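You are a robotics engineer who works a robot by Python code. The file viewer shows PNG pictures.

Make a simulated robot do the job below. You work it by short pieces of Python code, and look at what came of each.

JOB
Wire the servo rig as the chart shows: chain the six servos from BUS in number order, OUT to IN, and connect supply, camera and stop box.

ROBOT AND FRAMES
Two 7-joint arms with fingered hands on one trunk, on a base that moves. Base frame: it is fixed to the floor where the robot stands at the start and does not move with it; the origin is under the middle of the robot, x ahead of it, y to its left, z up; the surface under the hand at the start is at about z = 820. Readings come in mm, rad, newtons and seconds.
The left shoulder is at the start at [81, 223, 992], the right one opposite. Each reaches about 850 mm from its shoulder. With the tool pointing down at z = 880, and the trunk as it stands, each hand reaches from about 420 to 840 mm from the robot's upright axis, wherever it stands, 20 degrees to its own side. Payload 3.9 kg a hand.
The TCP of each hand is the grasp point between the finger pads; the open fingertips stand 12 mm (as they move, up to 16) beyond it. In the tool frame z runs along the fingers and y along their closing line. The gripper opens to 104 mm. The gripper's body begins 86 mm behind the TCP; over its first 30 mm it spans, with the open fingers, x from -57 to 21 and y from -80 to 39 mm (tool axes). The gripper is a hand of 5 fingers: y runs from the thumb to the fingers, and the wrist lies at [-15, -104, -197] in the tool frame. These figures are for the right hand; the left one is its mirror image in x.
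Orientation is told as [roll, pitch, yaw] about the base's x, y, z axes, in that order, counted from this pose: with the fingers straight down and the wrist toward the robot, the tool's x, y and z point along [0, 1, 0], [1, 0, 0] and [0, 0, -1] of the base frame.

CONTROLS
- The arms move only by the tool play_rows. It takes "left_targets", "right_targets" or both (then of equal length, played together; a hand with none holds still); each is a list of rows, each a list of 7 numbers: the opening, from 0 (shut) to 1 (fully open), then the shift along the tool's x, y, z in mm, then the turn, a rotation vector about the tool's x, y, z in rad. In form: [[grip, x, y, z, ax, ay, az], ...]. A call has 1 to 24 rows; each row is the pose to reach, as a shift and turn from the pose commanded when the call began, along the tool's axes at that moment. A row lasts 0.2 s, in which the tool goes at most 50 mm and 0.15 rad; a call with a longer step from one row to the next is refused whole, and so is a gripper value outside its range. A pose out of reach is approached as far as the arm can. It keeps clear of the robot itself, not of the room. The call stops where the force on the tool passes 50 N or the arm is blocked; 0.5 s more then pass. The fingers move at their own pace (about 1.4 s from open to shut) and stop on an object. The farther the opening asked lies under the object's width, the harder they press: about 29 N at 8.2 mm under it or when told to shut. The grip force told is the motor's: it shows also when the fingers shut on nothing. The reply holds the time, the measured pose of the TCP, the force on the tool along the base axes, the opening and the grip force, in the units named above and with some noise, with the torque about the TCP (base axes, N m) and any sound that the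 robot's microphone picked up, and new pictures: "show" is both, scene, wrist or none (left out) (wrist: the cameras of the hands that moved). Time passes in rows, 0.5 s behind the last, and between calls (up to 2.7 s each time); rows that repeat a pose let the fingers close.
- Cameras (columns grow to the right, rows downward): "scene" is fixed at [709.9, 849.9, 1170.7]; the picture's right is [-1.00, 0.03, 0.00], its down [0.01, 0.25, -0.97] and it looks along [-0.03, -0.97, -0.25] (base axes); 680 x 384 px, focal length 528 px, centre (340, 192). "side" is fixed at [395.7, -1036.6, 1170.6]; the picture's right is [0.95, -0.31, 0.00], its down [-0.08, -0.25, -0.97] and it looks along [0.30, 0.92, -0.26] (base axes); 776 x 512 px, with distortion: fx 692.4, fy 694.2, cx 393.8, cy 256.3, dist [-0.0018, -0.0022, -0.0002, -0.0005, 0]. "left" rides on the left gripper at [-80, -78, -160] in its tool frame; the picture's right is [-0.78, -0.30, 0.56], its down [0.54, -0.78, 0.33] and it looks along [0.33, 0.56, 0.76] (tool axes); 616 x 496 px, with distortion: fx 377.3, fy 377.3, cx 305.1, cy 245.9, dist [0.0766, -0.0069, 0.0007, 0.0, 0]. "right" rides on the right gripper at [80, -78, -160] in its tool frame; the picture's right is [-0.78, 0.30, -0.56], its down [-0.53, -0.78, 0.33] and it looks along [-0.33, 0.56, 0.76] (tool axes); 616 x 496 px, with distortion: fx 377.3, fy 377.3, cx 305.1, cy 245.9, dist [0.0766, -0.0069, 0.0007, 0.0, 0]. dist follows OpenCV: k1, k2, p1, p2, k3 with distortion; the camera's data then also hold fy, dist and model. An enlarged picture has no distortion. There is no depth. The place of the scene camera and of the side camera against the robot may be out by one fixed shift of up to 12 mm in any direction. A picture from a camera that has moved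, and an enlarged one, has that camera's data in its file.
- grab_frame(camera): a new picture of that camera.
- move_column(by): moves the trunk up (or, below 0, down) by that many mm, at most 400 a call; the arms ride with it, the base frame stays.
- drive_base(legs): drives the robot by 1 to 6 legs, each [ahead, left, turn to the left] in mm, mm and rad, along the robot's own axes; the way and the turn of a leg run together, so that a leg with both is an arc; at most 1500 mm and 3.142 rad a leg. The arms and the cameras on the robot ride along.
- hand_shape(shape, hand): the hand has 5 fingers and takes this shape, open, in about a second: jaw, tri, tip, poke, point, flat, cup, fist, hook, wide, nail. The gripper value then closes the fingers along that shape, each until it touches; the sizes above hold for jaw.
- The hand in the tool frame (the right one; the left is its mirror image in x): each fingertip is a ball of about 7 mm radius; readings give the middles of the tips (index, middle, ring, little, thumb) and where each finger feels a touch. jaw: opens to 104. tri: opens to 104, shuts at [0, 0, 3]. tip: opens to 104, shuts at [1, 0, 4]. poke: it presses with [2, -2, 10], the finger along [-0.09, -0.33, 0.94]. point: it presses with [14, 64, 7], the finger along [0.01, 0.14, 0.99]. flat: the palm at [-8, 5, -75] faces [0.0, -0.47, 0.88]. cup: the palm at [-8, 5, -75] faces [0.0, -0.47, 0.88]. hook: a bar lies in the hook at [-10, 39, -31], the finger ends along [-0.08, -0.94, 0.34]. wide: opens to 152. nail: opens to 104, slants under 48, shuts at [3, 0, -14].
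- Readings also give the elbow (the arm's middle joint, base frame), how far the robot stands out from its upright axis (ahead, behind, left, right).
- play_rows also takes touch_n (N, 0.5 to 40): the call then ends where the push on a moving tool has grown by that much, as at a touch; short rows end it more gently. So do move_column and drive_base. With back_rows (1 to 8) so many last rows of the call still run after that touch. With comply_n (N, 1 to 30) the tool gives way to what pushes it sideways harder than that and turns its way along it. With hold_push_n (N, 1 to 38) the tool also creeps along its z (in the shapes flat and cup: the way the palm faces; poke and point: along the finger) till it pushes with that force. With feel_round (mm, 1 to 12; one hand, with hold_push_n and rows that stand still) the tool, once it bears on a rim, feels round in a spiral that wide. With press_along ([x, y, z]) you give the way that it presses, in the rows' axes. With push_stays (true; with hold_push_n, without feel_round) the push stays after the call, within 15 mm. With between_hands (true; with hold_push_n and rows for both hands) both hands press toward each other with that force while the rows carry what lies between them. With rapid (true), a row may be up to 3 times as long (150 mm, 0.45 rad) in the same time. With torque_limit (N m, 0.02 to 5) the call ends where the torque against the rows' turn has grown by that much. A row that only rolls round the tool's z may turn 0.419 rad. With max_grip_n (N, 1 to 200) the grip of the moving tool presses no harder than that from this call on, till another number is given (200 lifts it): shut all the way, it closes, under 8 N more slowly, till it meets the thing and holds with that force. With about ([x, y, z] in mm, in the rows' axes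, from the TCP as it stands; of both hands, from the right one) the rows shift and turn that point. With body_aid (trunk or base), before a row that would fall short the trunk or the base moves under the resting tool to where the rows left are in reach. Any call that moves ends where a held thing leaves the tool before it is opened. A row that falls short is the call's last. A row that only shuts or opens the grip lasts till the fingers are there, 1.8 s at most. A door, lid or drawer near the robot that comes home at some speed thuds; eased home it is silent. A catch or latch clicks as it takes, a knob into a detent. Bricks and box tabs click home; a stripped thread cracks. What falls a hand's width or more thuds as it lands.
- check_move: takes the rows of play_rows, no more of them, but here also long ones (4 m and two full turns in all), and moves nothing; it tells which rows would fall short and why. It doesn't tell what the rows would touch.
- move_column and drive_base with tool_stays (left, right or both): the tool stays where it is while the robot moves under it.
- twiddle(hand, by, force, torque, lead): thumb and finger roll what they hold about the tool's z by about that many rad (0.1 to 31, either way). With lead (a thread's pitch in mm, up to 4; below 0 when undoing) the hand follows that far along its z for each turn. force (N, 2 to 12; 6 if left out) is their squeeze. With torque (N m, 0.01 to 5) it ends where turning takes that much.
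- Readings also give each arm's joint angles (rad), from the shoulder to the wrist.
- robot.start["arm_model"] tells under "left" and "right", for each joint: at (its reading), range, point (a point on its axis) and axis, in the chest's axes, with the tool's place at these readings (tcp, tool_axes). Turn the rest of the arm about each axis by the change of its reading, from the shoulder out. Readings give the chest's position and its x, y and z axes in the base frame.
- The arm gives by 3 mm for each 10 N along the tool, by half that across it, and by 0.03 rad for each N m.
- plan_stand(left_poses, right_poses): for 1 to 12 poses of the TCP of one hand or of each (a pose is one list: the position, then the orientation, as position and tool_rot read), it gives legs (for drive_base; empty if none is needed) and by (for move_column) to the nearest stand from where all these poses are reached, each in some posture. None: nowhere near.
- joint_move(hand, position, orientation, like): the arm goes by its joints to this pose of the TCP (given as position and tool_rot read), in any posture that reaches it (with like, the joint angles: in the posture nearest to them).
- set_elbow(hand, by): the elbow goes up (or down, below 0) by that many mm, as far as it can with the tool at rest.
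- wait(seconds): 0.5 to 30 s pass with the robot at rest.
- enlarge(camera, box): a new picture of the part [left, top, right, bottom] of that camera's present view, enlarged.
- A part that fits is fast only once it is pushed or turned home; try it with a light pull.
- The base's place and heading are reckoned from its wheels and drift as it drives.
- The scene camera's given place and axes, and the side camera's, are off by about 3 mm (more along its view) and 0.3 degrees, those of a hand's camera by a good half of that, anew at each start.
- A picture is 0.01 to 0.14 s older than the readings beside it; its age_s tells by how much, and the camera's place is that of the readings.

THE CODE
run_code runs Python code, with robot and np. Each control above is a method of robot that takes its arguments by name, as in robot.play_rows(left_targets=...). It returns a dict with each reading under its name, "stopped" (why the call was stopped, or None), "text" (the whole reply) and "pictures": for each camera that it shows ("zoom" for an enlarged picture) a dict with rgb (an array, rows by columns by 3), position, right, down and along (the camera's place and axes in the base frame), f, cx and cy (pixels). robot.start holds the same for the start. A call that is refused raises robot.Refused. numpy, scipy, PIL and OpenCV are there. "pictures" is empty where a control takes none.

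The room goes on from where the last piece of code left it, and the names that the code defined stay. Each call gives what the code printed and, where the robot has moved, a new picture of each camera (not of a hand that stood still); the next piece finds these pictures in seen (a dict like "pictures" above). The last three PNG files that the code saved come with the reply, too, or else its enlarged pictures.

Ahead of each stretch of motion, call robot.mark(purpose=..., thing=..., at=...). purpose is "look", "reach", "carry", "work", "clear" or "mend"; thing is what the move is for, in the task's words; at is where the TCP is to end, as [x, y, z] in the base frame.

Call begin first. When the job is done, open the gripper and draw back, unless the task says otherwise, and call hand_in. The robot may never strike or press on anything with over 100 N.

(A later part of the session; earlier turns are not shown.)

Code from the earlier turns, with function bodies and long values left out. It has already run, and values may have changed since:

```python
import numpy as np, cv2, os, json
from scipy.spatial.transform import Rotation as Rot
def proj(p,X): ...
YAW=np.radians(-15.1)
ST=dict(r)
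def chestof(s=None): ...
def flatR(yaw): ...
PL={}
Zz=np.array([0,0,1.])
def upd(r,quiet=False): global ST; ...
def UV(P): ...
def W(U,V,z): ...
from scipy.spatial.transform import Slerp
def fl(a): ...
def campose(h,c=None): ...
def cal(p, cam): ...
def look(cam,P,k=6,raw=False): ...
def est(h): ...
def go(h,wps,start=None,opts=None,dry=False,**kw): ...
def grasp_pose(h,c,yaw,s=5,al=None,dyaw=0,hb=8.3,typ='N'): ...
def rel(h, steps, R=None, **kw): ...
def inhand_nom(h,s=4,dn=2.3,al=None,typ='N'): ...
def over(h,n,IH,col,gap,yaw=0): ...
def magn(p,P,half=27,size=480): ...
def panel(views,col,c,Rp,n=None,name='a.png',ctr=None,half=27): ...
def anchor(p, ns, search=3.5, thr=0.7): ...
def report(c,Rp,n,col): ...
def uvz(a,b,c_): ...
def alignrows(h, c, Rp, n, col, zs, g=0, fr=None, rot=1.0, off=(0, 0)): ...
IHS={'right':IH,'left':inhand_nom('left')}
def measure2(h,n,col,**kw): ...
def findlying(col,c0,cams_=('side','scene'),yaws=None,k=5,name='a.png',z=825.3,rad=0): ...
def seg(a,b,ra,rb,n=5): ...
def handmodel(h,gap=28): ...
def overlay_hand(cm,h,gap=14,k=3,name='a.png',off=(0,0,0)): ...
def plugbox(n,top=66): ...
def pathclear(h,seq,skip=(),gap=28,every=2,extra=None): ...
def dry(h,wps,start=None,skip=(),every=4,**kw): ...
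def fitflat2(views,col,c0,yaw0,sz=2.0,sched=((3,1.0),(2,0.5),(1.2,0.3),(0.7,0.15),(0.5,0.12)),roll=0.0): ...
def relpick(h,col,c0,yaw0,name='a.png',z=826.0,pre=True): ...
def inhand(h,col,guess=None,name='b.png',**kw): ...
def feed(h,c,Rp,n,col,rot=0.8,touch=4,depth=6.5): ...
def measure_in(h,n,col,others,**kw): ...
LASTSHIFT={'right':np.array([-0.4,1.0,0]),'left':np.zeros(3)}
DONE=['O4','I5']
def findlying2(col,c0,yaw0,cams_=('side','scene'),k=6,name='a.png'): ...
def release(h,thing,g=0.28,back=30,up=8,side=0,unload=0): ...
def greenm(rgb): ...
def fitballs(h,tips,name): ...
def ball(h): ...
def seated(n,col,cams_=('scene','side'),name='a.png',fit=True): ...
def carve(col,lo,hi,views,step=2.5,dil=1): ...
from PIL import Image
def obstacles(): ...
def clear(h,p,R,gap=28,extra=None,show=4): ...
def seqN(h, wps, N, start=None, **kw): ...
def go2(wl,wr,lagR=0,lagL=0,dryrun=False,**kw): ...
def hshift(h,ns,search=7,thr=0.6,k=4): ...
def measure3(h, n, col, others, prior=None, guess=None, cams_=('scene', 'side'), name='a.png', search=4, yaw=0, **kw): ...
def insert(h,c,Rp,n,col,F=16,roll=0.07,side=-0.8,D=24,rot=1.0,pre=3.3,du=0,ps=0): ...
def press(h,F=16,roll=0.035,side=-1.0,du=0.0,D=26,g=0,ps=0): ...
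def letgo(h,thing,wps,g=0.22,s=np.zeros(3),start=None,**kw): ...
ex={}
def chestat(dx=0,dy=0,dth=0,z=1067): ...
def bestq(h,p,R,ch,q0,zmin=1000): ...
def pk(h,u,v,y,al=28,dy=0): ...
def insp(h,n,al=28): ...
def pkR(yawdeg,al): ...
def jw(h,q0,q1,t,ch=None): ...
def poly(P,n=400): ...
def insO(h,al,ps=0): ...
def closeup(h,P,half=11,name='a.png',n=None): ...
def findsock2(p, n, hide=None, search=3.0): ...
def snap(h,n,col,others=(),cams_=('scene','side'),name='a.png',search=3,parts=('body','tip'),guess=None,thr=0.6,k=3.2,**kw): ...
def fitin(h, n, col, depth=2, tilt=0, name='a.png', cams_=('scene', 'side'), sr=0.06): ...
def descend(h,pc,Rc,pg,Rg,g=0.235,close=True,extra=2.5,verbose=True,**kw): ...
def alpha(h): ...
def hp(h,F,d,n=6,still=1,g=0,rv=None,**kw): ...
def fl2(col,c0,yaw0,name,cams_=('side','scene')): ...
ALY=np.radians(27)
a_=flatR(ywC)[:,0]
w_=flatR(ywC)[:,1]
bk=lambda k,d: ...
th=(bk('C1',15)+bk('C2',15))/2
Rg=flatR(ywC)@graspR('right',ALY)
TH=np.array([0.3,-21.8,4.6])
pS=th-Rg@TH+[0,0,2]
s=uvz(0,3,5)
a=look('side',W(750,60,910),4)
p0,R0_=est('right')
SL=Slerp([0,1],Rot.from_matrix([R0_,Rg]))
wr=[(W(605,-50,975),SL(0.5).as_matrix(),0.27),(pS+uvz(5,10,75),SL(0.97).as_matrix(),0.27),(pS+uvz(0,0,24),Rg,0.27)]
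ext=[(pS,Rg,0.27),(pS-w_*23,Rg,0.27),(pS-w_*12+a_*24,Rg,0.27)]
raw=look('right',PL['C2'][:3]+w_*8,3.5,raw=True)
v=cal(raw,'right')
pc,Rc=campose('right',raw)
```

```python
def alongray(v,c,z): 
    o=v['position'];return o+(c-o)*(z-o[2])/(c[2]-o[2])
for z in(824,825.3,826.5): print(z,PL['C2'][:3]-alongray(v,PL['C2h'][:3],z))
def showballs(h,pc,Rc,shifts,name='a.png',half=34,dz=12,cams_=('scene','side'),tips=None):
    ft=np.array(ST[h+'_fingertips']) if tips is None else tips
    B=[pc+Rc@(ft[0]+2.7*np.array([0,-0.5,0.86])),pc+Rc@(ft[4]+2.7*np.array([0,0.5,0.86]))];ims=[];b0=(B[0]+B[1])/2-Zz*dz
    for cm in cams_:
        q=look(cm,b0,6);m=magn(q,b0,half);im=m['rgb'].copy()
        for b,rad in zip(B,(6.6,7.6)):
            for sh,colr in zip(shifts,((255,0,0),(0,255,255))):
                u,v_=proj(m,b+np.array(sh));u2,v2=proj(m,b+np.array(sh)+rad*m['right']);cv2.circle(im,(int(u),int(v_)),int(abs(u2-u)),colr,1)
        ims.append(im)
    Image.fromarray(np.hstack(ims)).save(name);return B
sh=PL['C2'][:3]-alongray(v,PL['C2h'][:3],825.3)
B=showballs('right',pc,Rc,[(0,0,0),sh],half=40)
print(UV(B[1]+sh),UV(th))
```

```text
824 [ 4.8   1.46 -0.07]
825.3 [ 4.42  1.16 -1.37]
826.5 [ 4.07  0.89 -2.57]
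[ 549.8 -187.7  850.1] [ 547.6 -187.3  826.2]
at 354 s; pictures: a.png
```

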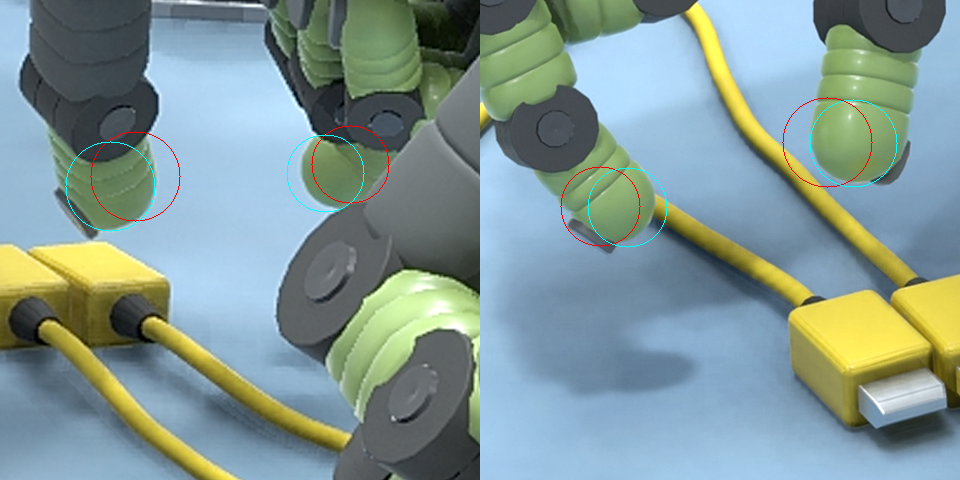

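```python
d=th+[0,0,0.5]-(B[1]+sh);print(d)
st=[(0.27,np.array([d[0]*f,d[1]*f,-z])) for f,z in((0.4,3),(0.8,8),(1,13),(1,17.5),(1,21),(1,-d[2]))]
st+=[(0.27,d-w_*x+a_*x*0.08) for x in(2.5,7,12,17,21,23)]
robot.mark(purpose='work',thing='slide the yellow plug away from its twin to make room for the fingers',at=fl(pc+st[-1][1]))
r=rel('right',st,R=Rc,touch_n=3)
a=look('side',PL['C2'][:3],6);Image.fromarray(a['rgb']).save('b.png')
```

```text
[ -1.99   1.   -23.4 ]
STOPPED: stopped in row 9 (right hand): the force on the tool changed by as much as was asked; the commanded pose now lies on the row's line, as far along as the tool got
t 356.7 pos [457.3, -328.7, 832.1] rot [0.471, 0.003, -2.881] F [-0.2, 0.8, 1.8] T [0.02, -0.07, 0.02] w 27.7 gf 0.0
  q [2.021, 0.494, -2.15, 1.913, 2.049, -1.777, -1.99] elbow [439.8, -459.9, 1144.0] tips [0.6, 20.7, 4.5] [-0.1, -22.0, 3.1]
  > right_touch: [-, -, -, -, [-4.8, -23.9, 12.2]]
  > right joints allow a turn about the tool's z of: [2.269, -1.396]
  > stopped in row 9 (right hand): the force on the tool changed by as much as was asked; the commanded pose now lies on the row's line, as far along as the tool got
at 357 s; pictures: scene, right, side, b.png
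```

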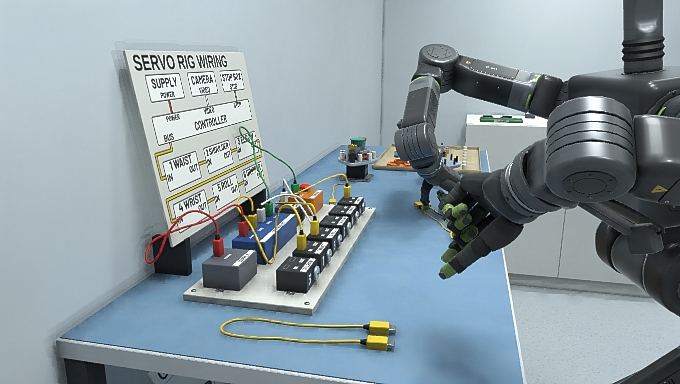

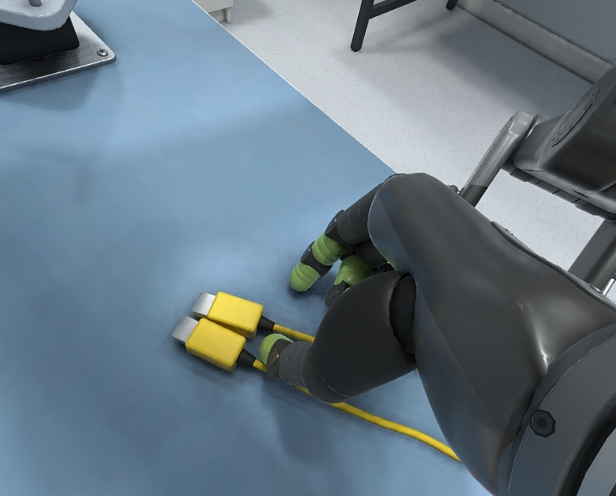

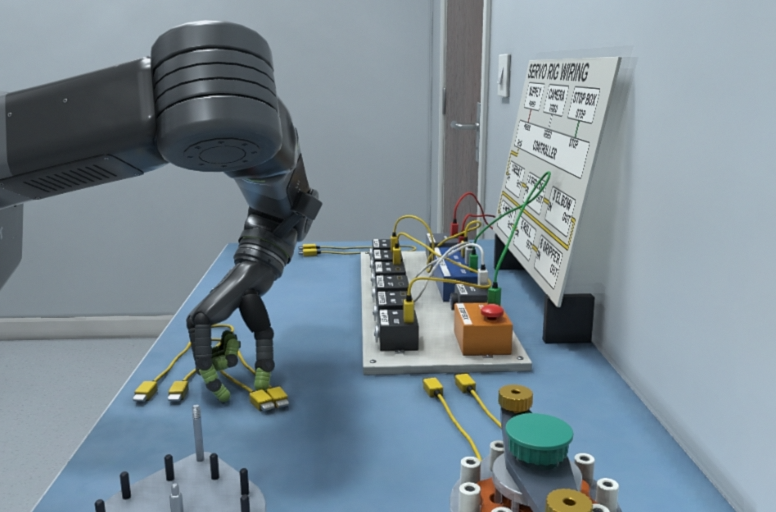

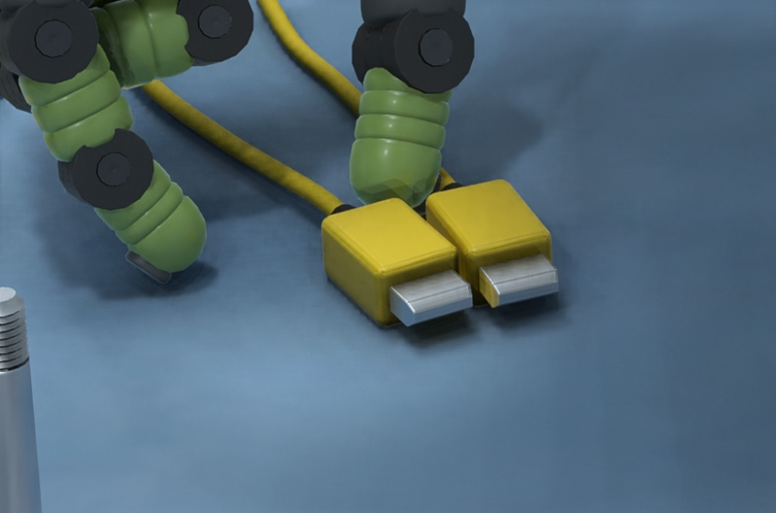

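```python
st=[(0.27,-w_*x+a_*x*0.08+Zz*z) for x,z in((1.5,2.0),(6,2.2),(12,2.2),(18,2.2),(22,2.2),(23.5,2.2))]
r=rel('right',st,touch_n=6)
a=look('side',PL['C2'][:3],6);Image.fromarray(a['rgb']).save('b.png')
a=look('right',PL['C2'][:3]-w_*10,3);Image.fromarray(a['rgb']).save('c.png')
```

```text
t 358.5 pos [435.1, -337.1, 835.4] rot [0.471, 0.001, -2.881] F [-1.1, 0.7, 0.1] T [0.0, -0.02, -0.03] w 27.4 gf 0.0
  q [2.033, 0.538, -2.152, 2.007, 2.046, -1.763, -1.937] elbow [434.0, -469.7, 1145.2] tips [0.6, 20.7, 4.5] [-0.1, -22.0, 3.1]
  > right joints allow a turn about the tool's z of: [2.094, -1.571]
at 359 s; pictures: scene, right, side, b.png, c.png
```

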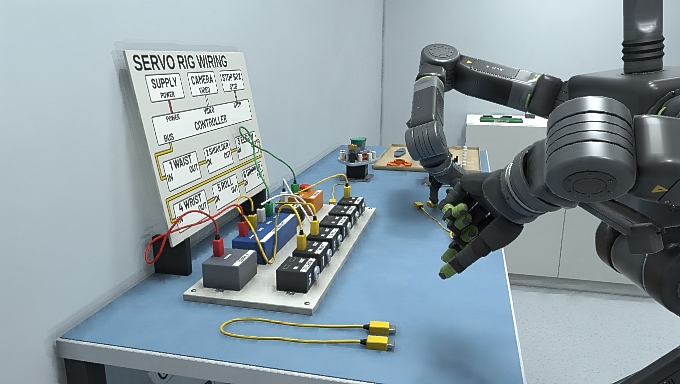

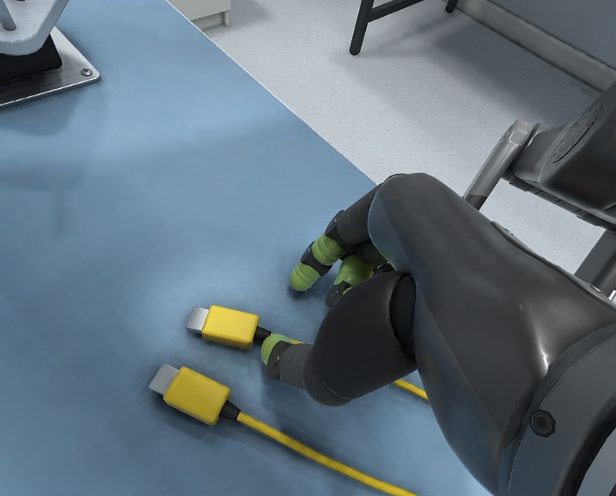

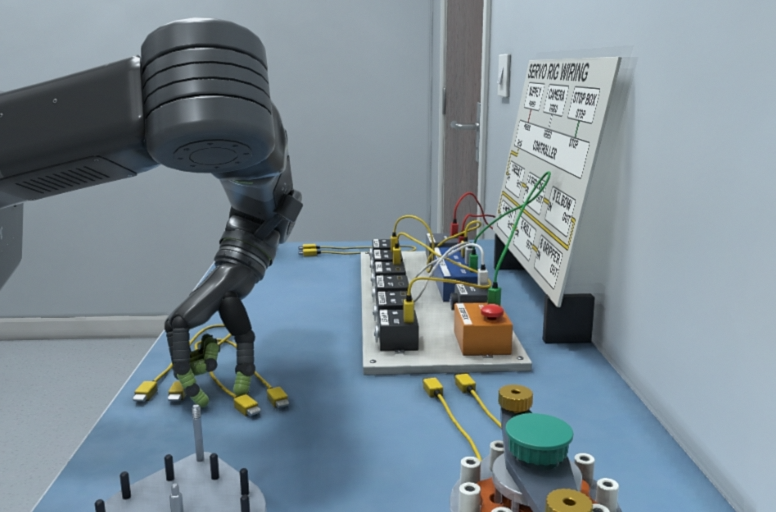

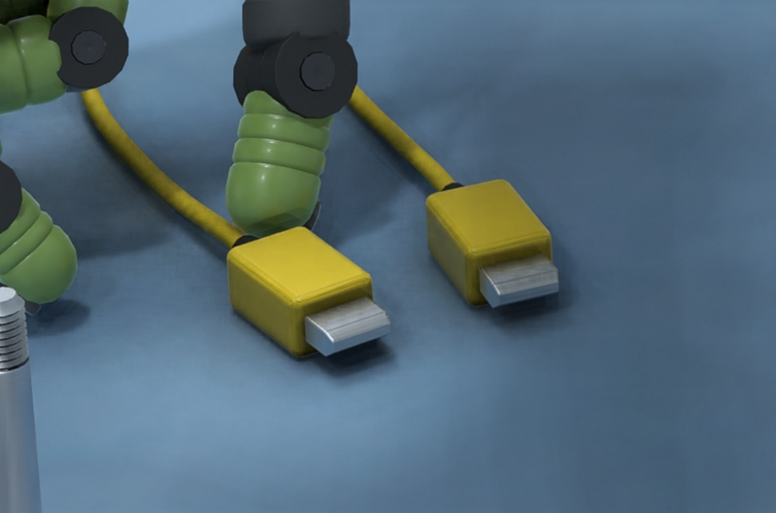

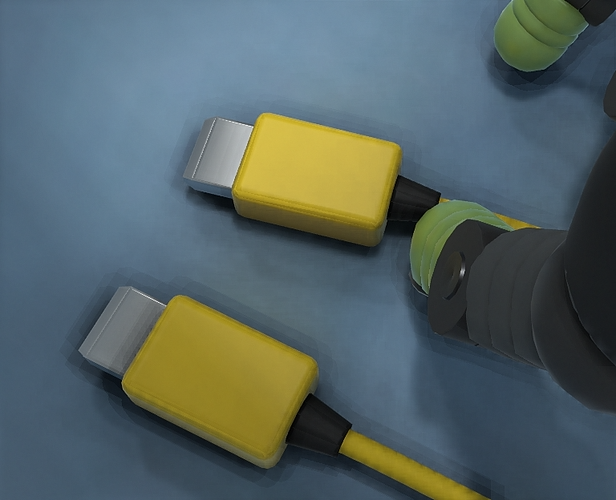

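```python
c2,yw2,(pc,Rc)=relpick('right','yellow',PL['C2'][:3]-w_*18-sh,YAW+np.radians(-50),z=825.3)
c1,yw1,_=relpick('right','yellow',PL['C1'][:3]-sh,PL['C1'][3],z=825.3,name='b.png')
v=cal(robot.grab_frame(camera='right')['pictures']['right'],'right')
c2=alongray(v,c2,825.5);c1=alongray(v,c1,825.5)
pg2,Rg2=grasp_pose('right',c2,yw2,s=5.5,al=ALY)
print(np.degrees(yw2-YAW),np.degrees(yw1-YAW),pg2-pc,flatR(yw2).T@(pg2-pc))
thp=pg2+Rg2@np.array([0.3,-20,4.6]);print('thumb in C1 frame',flatR(yw1).T@(thp-c1),'in C2',flatR(yw2).T@(thp-c2))
print('thumb now in C2',flatR(yw2).T@(pc+Rc@TH-c2))
```

```text
plug [ 457.47 -360.06  824.83] [ 535.5 -228.5  824.8] yaw -68.6 (0.07, [175])
plug [ 490.24 -354.33  816.42] [ 565.6 -214.4  816.4] yaw -80.1 (0.1, [178])
-53.477087806739924 -64.95347749212573 [ 20.22 -14.52  -2.93] [20.9  13.52 -2.93]
thumb in C1 frame [ -8.79 -16.08   2.92] in C2 [-6.49 20.    2.92]
thumb now in C2 [-24.96   7.88   5.85]
at 359 s; pictures: a.png, b.png
```

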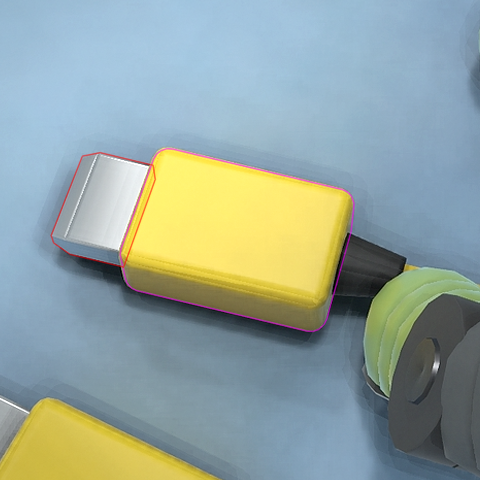

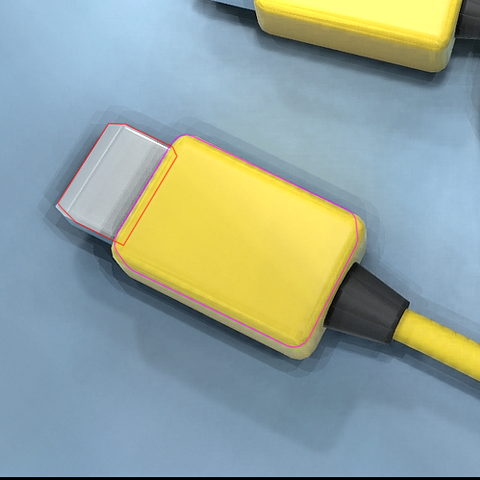

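```python
A=flatR(yw2);d=A.T@(pg2-pc);rv=Rot.from_matrix(Rg2@Rc.T).as_rotvec()
pts=[(0.25,0.5,0.5,0,0.3),(0.23,0.9,4,0,0.7),(0.225,0.93,11,0,1),(0.225,0.95,17,-0.5,1),(0.225,0.97,d[0],-1.5,1),(0.225,0.97,d[0],-2.5,1),(0.225,0.97,d[0],-3.3,1),(0.225,0.97,d[0],-4.1,1),(0.225,0.97,d[0],-4.8,1)]
st=[(g,A@np.array([x,d[1]*fy,z]),rv*fr) for g,fy,x,z,fr in pts]
st+=[(0,st[-1][1]+[0,0,0.4],rv)]*3
robot.mark(purpose='reach',thing='yellow plug for 2 IN',at=fl(pg2))
r=rel('right',st,R=Rc,touch_n=2.5,back_rows=3,max_grip_n=16)
IHS['right']=inhand('right','yellow',guess=inhand_nom('right',s=5.5,al=ALY))
def pinch(h):
    b_=IHS[h][1].T@(ball(h)-IHS[h][0]);print('pinch s,w,n',round(-b_[0],1),round(b_[1],1),round(b_[2],1),'alpha',round(alpha(h),1))
pinch('right')
```

```text
t 362.6 pos [455.7, -351.4, 833.8] rot [0.471, -0.004, -2.775] F [-0.7, -0.9, 3.0] T [0.03, 0.0, 0.02] w 9.9 gf 15.7
  q [2.04, 0.546, -2.173, 1.986, 1.967, -1.796, -2.065] elbow [432.0, -473.7, 1145.0] tips [4.1, 12.4, 4.0] [-8.2, -8.0, 0.7]
  > right_touch: [[1.7, 9.2, 4.5], -, -, -, [-5.9, -5.7, 1.6]]
  > right joints allow a turn about the tool's z of: [2.269, -1.396]
  > a touch in row 7; it went on from row 10
in hand [ 7.24 -5.93  2.75] rot vs 40deg grasp [ 10.84 -41.85  38.12] (0.08, [67])
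pinch s,w,n -3.2 -8.4 -1.7 alpha 82.3
at 363 s; pictures: scene, right, side, b.png
```

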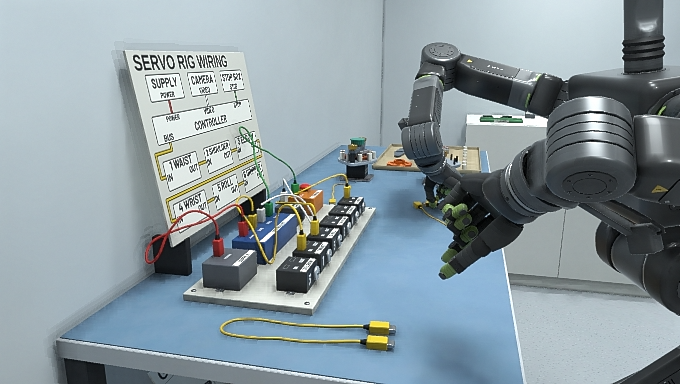

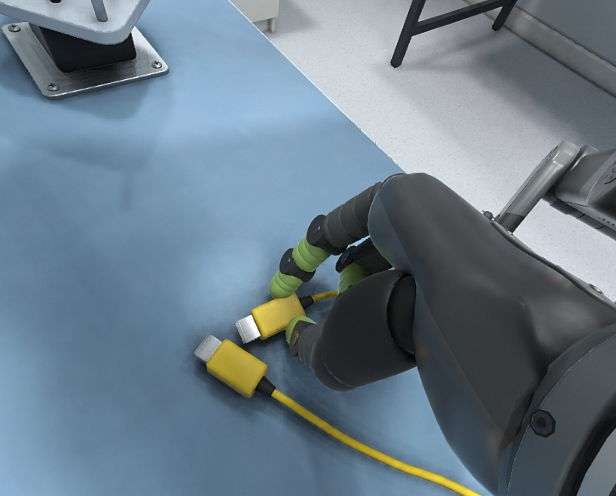

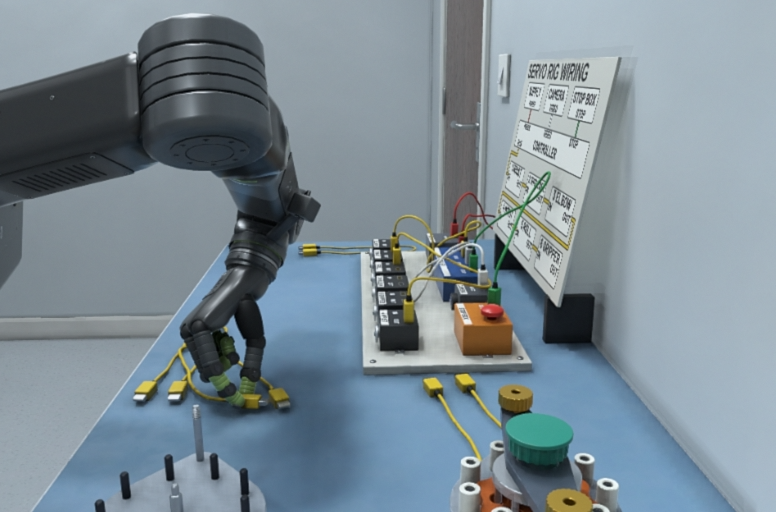

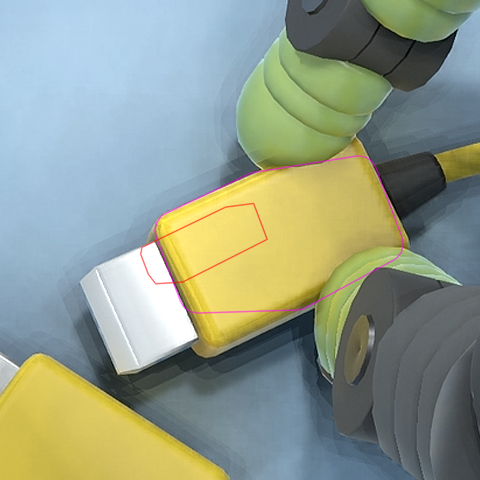

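```python
robot.mark(purpose='mend',thing='yellow plug turned in the pinch',at=fl(est('right')[0]+[0,0,1.5]))
r=rel('right',[(0,Zz*1.2),(0,Zz*1.8),(0,Zz*1.8)],max_grip_n=3)
a=look('right',c2,3.5);Image.fromarray(a['rgb']).save('c.png')
a=look('side',c2,6);Image.fromarray(a['rgb']).save('b.png')
```

```text
t 364.2 pos [455.8, -351.6, 835.1] rot [0.471, -0.002, -2.775] F [-0.1, -0.4, 0.6] T [-0.01, -0.01, 0.01] w 10.4 gf 3.6
  q [2.044, 0.548, -2.171, 1.986, 1.969, -1.799, -2.065] elbow [431.5, -474.6, 1145.4] tips [0.4, 12.2, 4.2] [-4.5, -13.8, 3.3]
  > right_touch: [[1.3, 7.0, 3.7], -, -, -, [-4.3, -9.1, 2.3]]
  > right joints allow a turn about the tool's z of: [2.269, -1.396]
at 364 s; pictures: scene, side, c.png, b.png
```

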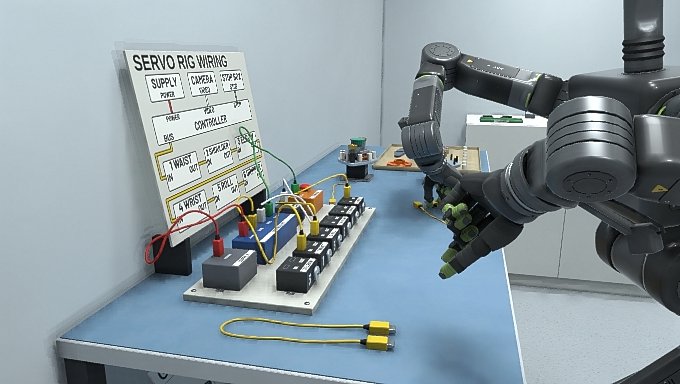

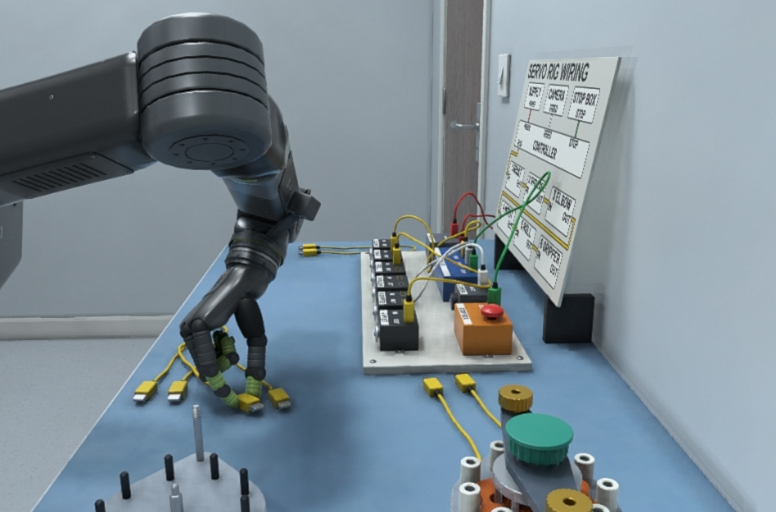

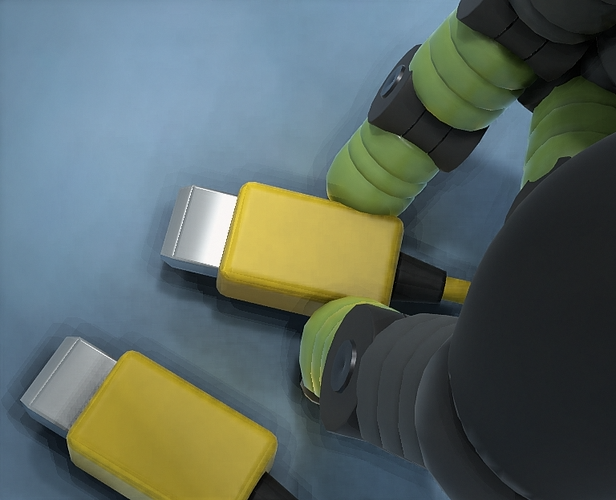

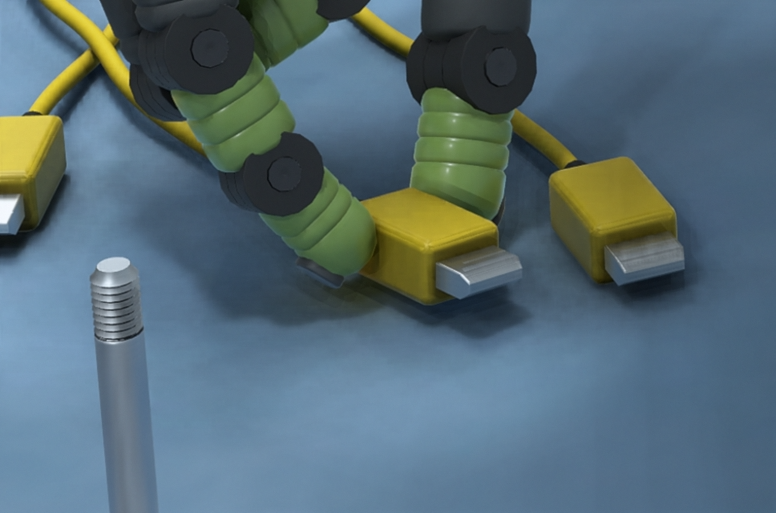

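```python
g0=inhand_nom('right',s=7,al=ALY);g0=(g0[0],g0[1]@flatR(0.17))
IHS['right']=inhand('right','yellow',guess=g0);pinch('right')
r=upd(robot.grab_frame(camera='right'));print(r.get('right_fingertips'))
c2,yw2,(pc,Rc)=relpick('right','yellow',pc+Rc@IHS['right'][0] if 0 else campose('right')[0]+campose('right')[1]@IHS['right'][0],YAW+np.radians(-43),z=826.5,pre=False)
print(np.degrees(yw2-YAW))
ft=np.array(ST['right_fingertips'])
for i,sl in((0,-0.5),(4,0.5)): print(flatR(yw2).T@(pc+Rc@(ft[i]+2.7*np.array([0,sl,0.86]))-c2))
```

```text
in hand [ 3.26 -1.29 11.97] rot vs 40deg grasp [ 2.02 15.75 -7.88] (0.04, [129])
pinch s,w,n 4.9 -0.8 4.8 alpha 24.2
None
plug [ 457.95 -359.32  826.49] [ 535.7 -227.6  826.5] yaw -62.1 (0.04, [131])
-46.96997355019184
[ -6.57 -11.04   4.48]
[-8.55 12.66  2.99]
at 364 s; pictures: b.png, a.png
```

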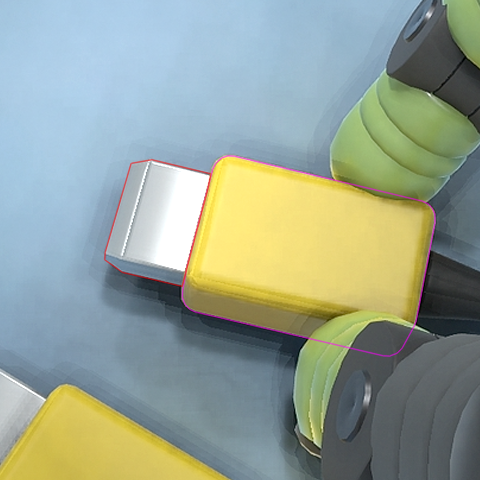

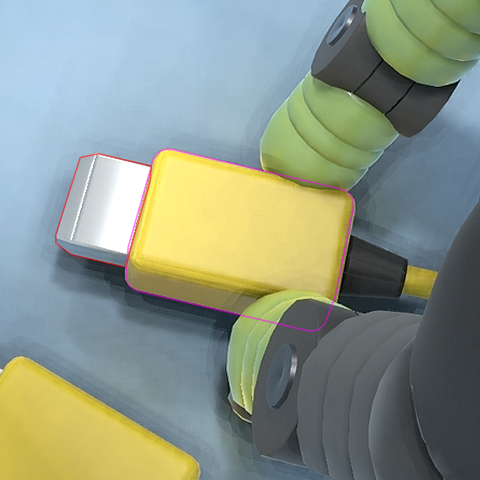

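```python
pg2,Rg2=grasp_pose('right',np.array([c2[0],c2[1],825.5]),yw2,s=6,al=ALY)
d=pg2-pc;rv=Rot.from_matrix(Rg2@Rc.T).as_rotvec();print(d,rv)
dx=np.array([d[0],d[1],0])
st=[(0.205,dx*0.5,rv*0.5),(0.205,dx,rv),(0.205,dx-Zz*0.7,rv),(0.205,dx-Zz*1.5,rv),(0.205,dx-Zz*2.2,rv),(0.205,dx-Zz*2.8,rv)]
st+=[(0,st[-1][1]+[0,0,0.6],rv)]*3
r=rel('right',st,R=Rc,touch_n=2,back_rows=3,max_grip_n=12)
IHS['right']=inhand('right','yellow',guess=inhand_nom('right',s=6,al=ALY));pinch('right')
```

```text
[-0.49  0.61 -4.18] [ 0.   -0.    0.12]
t 367.0 pos [454.8, -349.8, 833.9] rot [0.473, 0.001, -2.647] F [-0.3, 0.0, -0.5] T [0.02, 0.0, 0.0] w 8.5 gf 12.2
  q [2.042, 0.538, -2.169, 2.047, 1.901, -1.803, -2.105] elbow [433.4, -471.4, 1148.7] tips [0.4, 12.2, 4.2] [-0.2, -13.3, 3.0]
  > right_touch: [[-0.8, 8.4, 3.6], -, -, -, [0.6, -8.0, 3.0]]
  > right joints allow a turn about the tool's z of: [2.443, -1.571]
  > a touch in row 7; it went on from row 8
in hand [ 3.45  0.1  12.2 ] rot vs 40deg grasp [ 7.94 13.05 -0.27] (0.04, [117])
pinch s,w,n 5.2 1.1 4.7 alpha 26.8
at 367 s; pictures: scene, right, side, b.png
```

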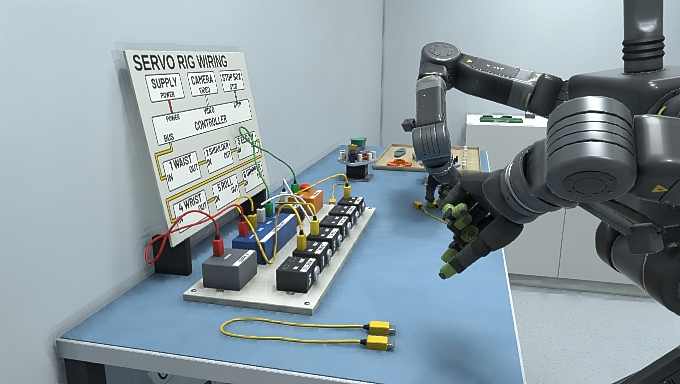

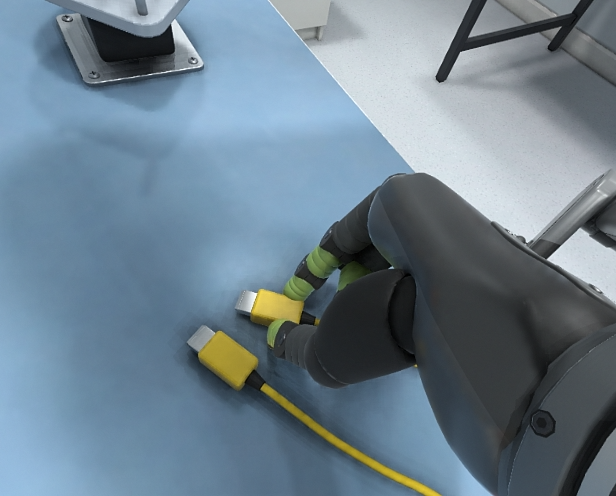

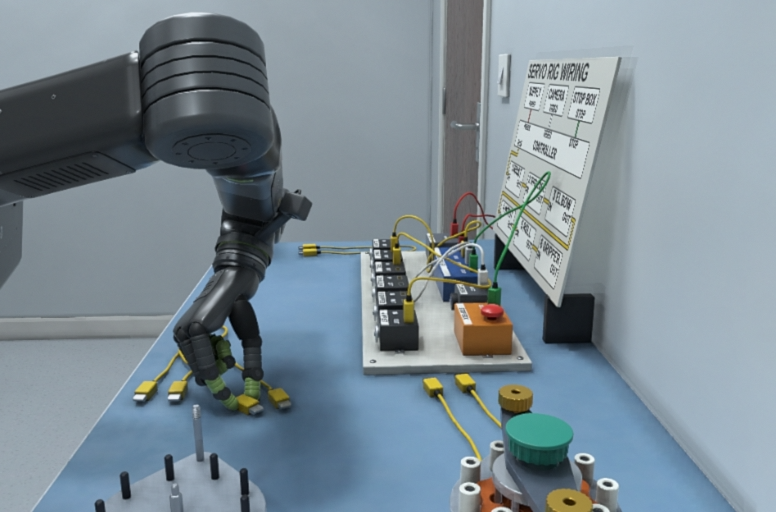

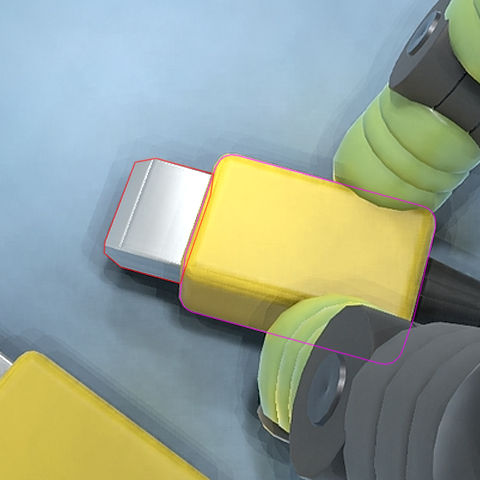

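```python
pi_,Ri=over('right','I2',inhand_nom('right',s=6,dn=3.5,al=ALY),'yellow',14);pi_=pi_-LASTSHIFT['right']
pR,RR=est('right');SL=Slerp([0,1],Rot.from_matrix([RR,Ri]))
print(np.degrees(Rot.from_matrix(Ri@RR.T).magnitude()))
wr=[(pR+uvz(0,3,30),RR,0),(W(550,-150,905),SL(0.3).as_matrix(),0),(W(615,0,935),SL(0.8).as_matrix(),0),(pi_+uvz(-22,-6,26),Ri,0),(pi_+uvz(0,0,8),Ri,0),(pi_,Ri,0)]
seq=dry('right',wr,v=32,w=0.135,every=2)
```

```text
147.48341665356529
23 rows; every row is in reach
0 [ 454. -349.  844.] [ 2.06  0.54 -2.16  2.05  1.92 -1.82 -2.11] m 0.19 el [ 430. -469. 1153.] err 0.0 0.0
2 [ 463. -335.  873.] [ 2.13  0.59 -2.09  2.03  2.   -1.8  -2.07] m 0.21 el [ 416. -482. 1170.] err 0.0 0.0
4 [ 476. -314.  887.] [ 2.17  0.66 -2.03  2.02  2.04 -1.68 -1.96] m 0.32 el [ 400. -502. 1175.] err 0.0 0.0
6 [ 490. -292.  900.] [ 2.19  0.73 -1.97  2.02  2.06 -1.55 -1.84] m 0.46 el [ 386. -519. 1177.] err 0.0 0.0
8 [ 508. -268.  909.] [ 2.2   0.78 -1.93  2.04  2.03 -1.38 -1.7 ] m 0.47 el [ 375. -531. 1175.] err 0.0 0.0
10 [ 529. -242.  916.] [ 2.2   0.81 -1.91  2.07  1.95 -1.19 -1.51] m 0.44 el [ 369. -539. 1172.] err 0.0 0.0
12 [ 550. -215.  922.] [ 2.2   0.82 -1.92  2.12  1.8  -0.99 -1.26] m 0.39 el [ 367. -542. 1170.] err 0.0 0.0
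14 [ 571. -188.  928.] [ 2.2   0.8  -1.94  2.18  1.51 -0.8  -0.88] m 0.34 el [ 371. -536. 1172.] err 0.0 0.0
16 [ 598. -161.  934.] [ 2.14  0.74 -1.93  2.2   1.07 -0.76 -0.37] m 0.31 el [ 390. -521. 1164.] err 0.0 0.0
18 [ 640. -131.  936.] [ 1.97  0.63 -1.84  2.13  0.66 -0.87  0.02] m 0.38 el [ 422. -493. 1130.] err 0.0 0.0
20 [ 691. -101.  934.] [ 1.81  0.49 -1.77  1.97  0.35 -1.    0.27] m 0.54 el [ 451. -453. 1090.] err 0.0 0.0
22 [ 710. -101.  911.] [ 1.76  0.47 -1.78  1.89  0.29 -0.95  0.28] m 0.62 el [ 454. -447. 1074.] err 0.0 0.0
clear [('table', 33.2, 0, [-28, 24, -32]), ('servo2', 35.6, 22, [1, -14, 5]), ('servo5', 41.5, 22, [1, 14, 6]), ('plugI5', 44.8, 22, [2, 23, -15]), ('servo6', 55.1, 22, [1, -17, 0]), ('ctrl', 68.1, 22, [1, -14, 5])]
at 367 s; pictures: scene, side
```

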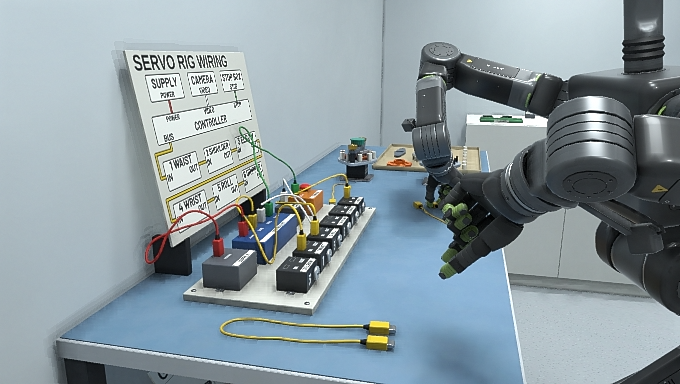

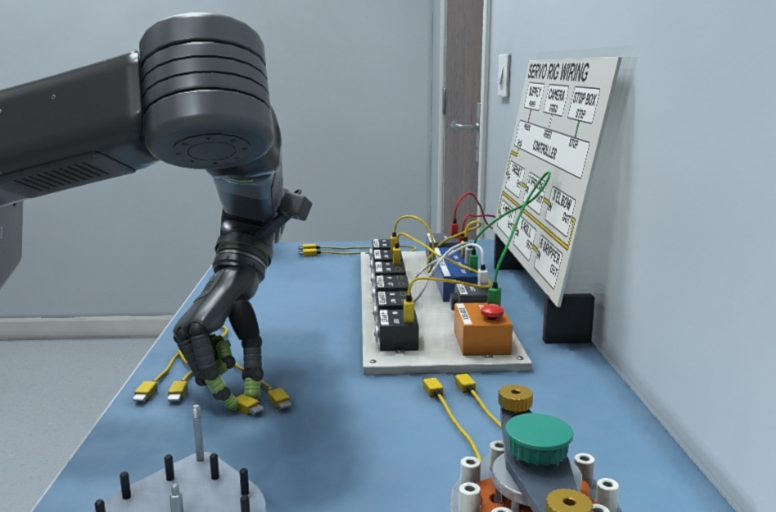

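```python
robot.mark(purpose='carry',thing='yellow plug to servo 2 IN',at=fl(pi_-[0,0,23]))
r=go('right',wr,v=32,w=0.135)
IHS['right']=inhand('right','yellow');pinch('right')
```

```text
t 372.1 pos [710.6, -99.8, 910.1] rot [-1.099, -0.002, 1.306] F [-0.2, 0.7, -0.1] T [0.0, -0.01, 0.02] w 8.5 gf 11.9
  q [1.735, 0.48, -1.758, 1.902, 0.283, -0.963, 0.258] elbow [453.5, -452.4, 1066.6] tips [0.4, 12.2, 4.2] [-0.2, -13.3, 3.0]
  > right_touch: [[-0.2, 8.2, 4.7], -, -, -, [-0.3, -8.2, 3.1]]
  > right joints allow a turn about the tool's z of: [2.967, -2.618]
in hand [ 3.16  0.32 13.44] rot vs 40deg grasp [ 3.02 12.   -2.98] (0.03, [120])
pinch s,w,n 5.6 0.8 5.9 alpha 27.9
at 372 s; pictures: scene, right, side, b.png
```

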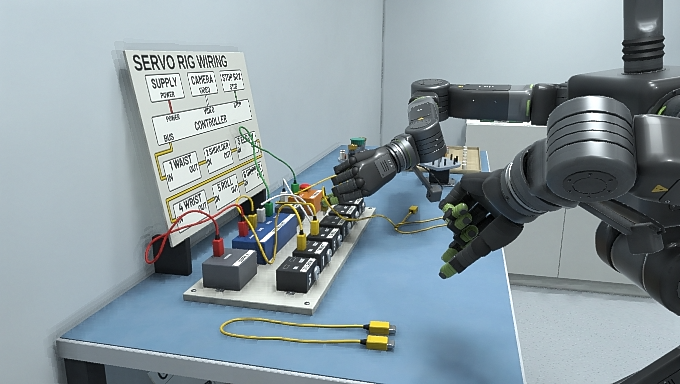

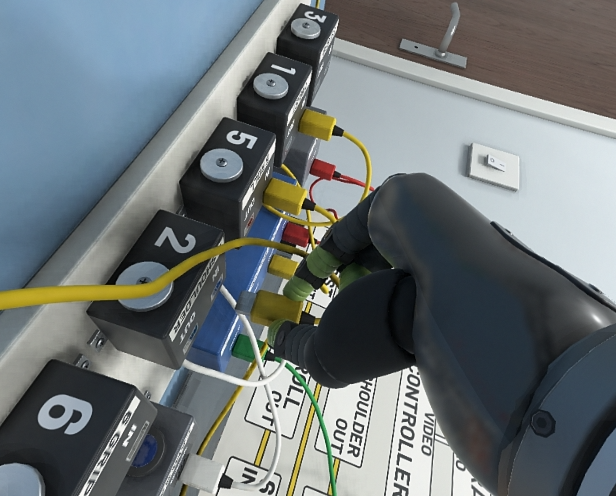

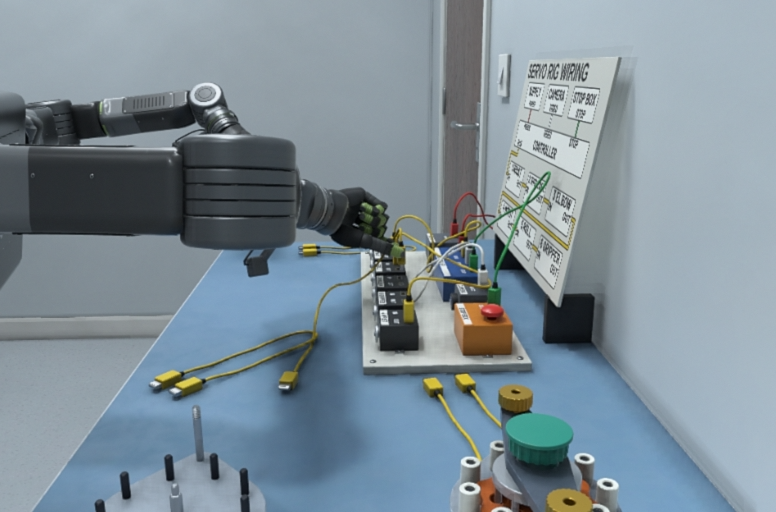

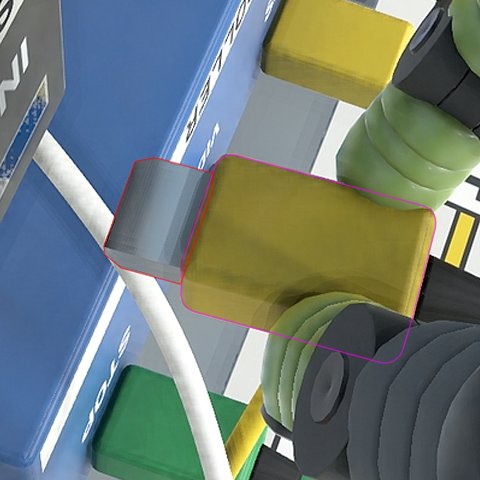

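```python
c,Rp,ih,va=snap('right','I2','yellow',['O2','O5'])
```

```text
anchor {'I2': (0.71, [0.5, -1.4, 0.9]), 'O2': (0.62, [0.6, -1.6, 0.9])} shift [ 0.94  0.96 -1.46] fit (0.08, [120, 91, 112])
tip - socket (u,v,z) [ 2.59 -2.65 12.93] tilt about (u,v,z) deg [-3.98 -1.28  0.61]
in hand [ 3.52 -0.09 12.53] [ 1.65 11.66 -3.79] pinch s,n 5.6 4.9
at 372 s; pictures: a.png
```

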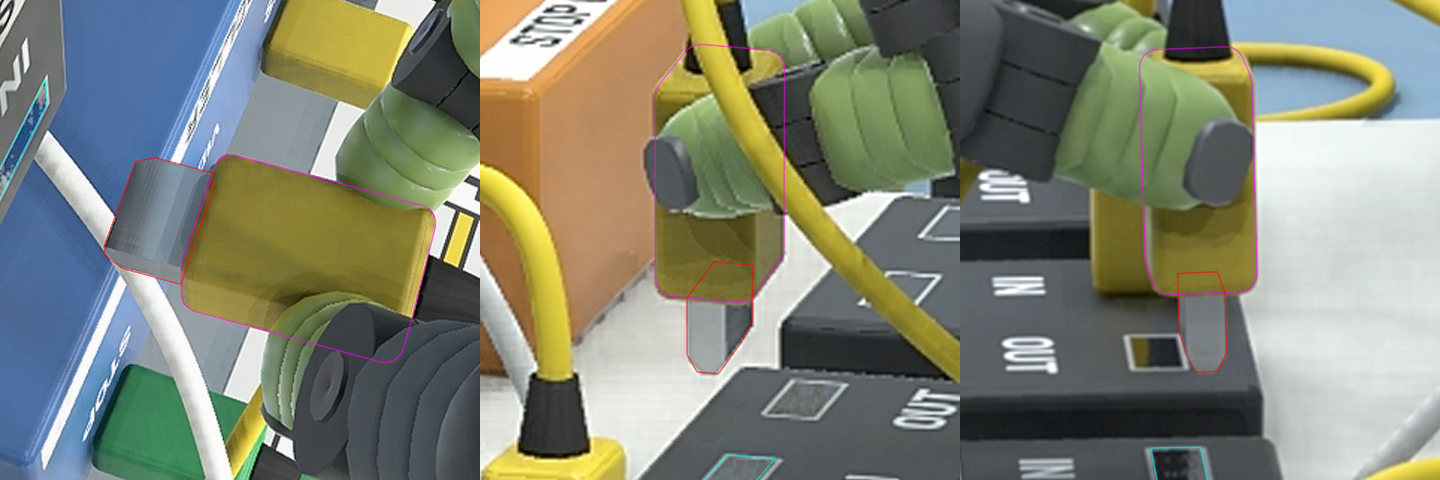

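```python
r=rel('right',alignrows('right',c,Rp,'I2','yellow',[10.5,7,4.2,2.6],fr=[0.45,0.85],off=(0.4,-0.5)))
c,Rp,ih,va=snap('right','I2','yellow',['O2','O5'])
```

```text
t 373.1 pos [709.7, -102.2, 900.4] rot [-1.076, -0.074, 1.292] F [-0.3, 0.0, -0.8] T [0.02, 0.02, 0.03] w 8.5 gf 11.7
  q [1.676, 0.501, -1.73, 1.906, 0.208, -0.946, 0.325] elbow [452.1, -459.0, 1050.6] tips [0.4, 12.2, 4.2] [-0.2, -13.3, 3.0]
  > right_touch: [[0.2, 8.0, 3.5], -, -, -, [-0.1, -8.7, 2.8]]
  > right joints allow a turn about the tool's z of: [2.967, -2.793]
anchor {'I2': (0.69, [-0.1, 0.4, -0.2]), 'O2': (0.53, [-0.1, 0.3, -0.2])} shift [ 0.53  2.09 -2.16] fit (0.02, [113, 92, 109])
tip - socket (u,v,z) [ 1.64 -1.1   3.5 ] tilt about (u,v,z) deg [ 0.17  0.2  -0.07]
in hand [ 3.39  0.03 12.83] [ 1.69 11.95 -3.88] pinch s,n 5.6 5.2
at 373 s; pictures: scene, right, side, a.png
```

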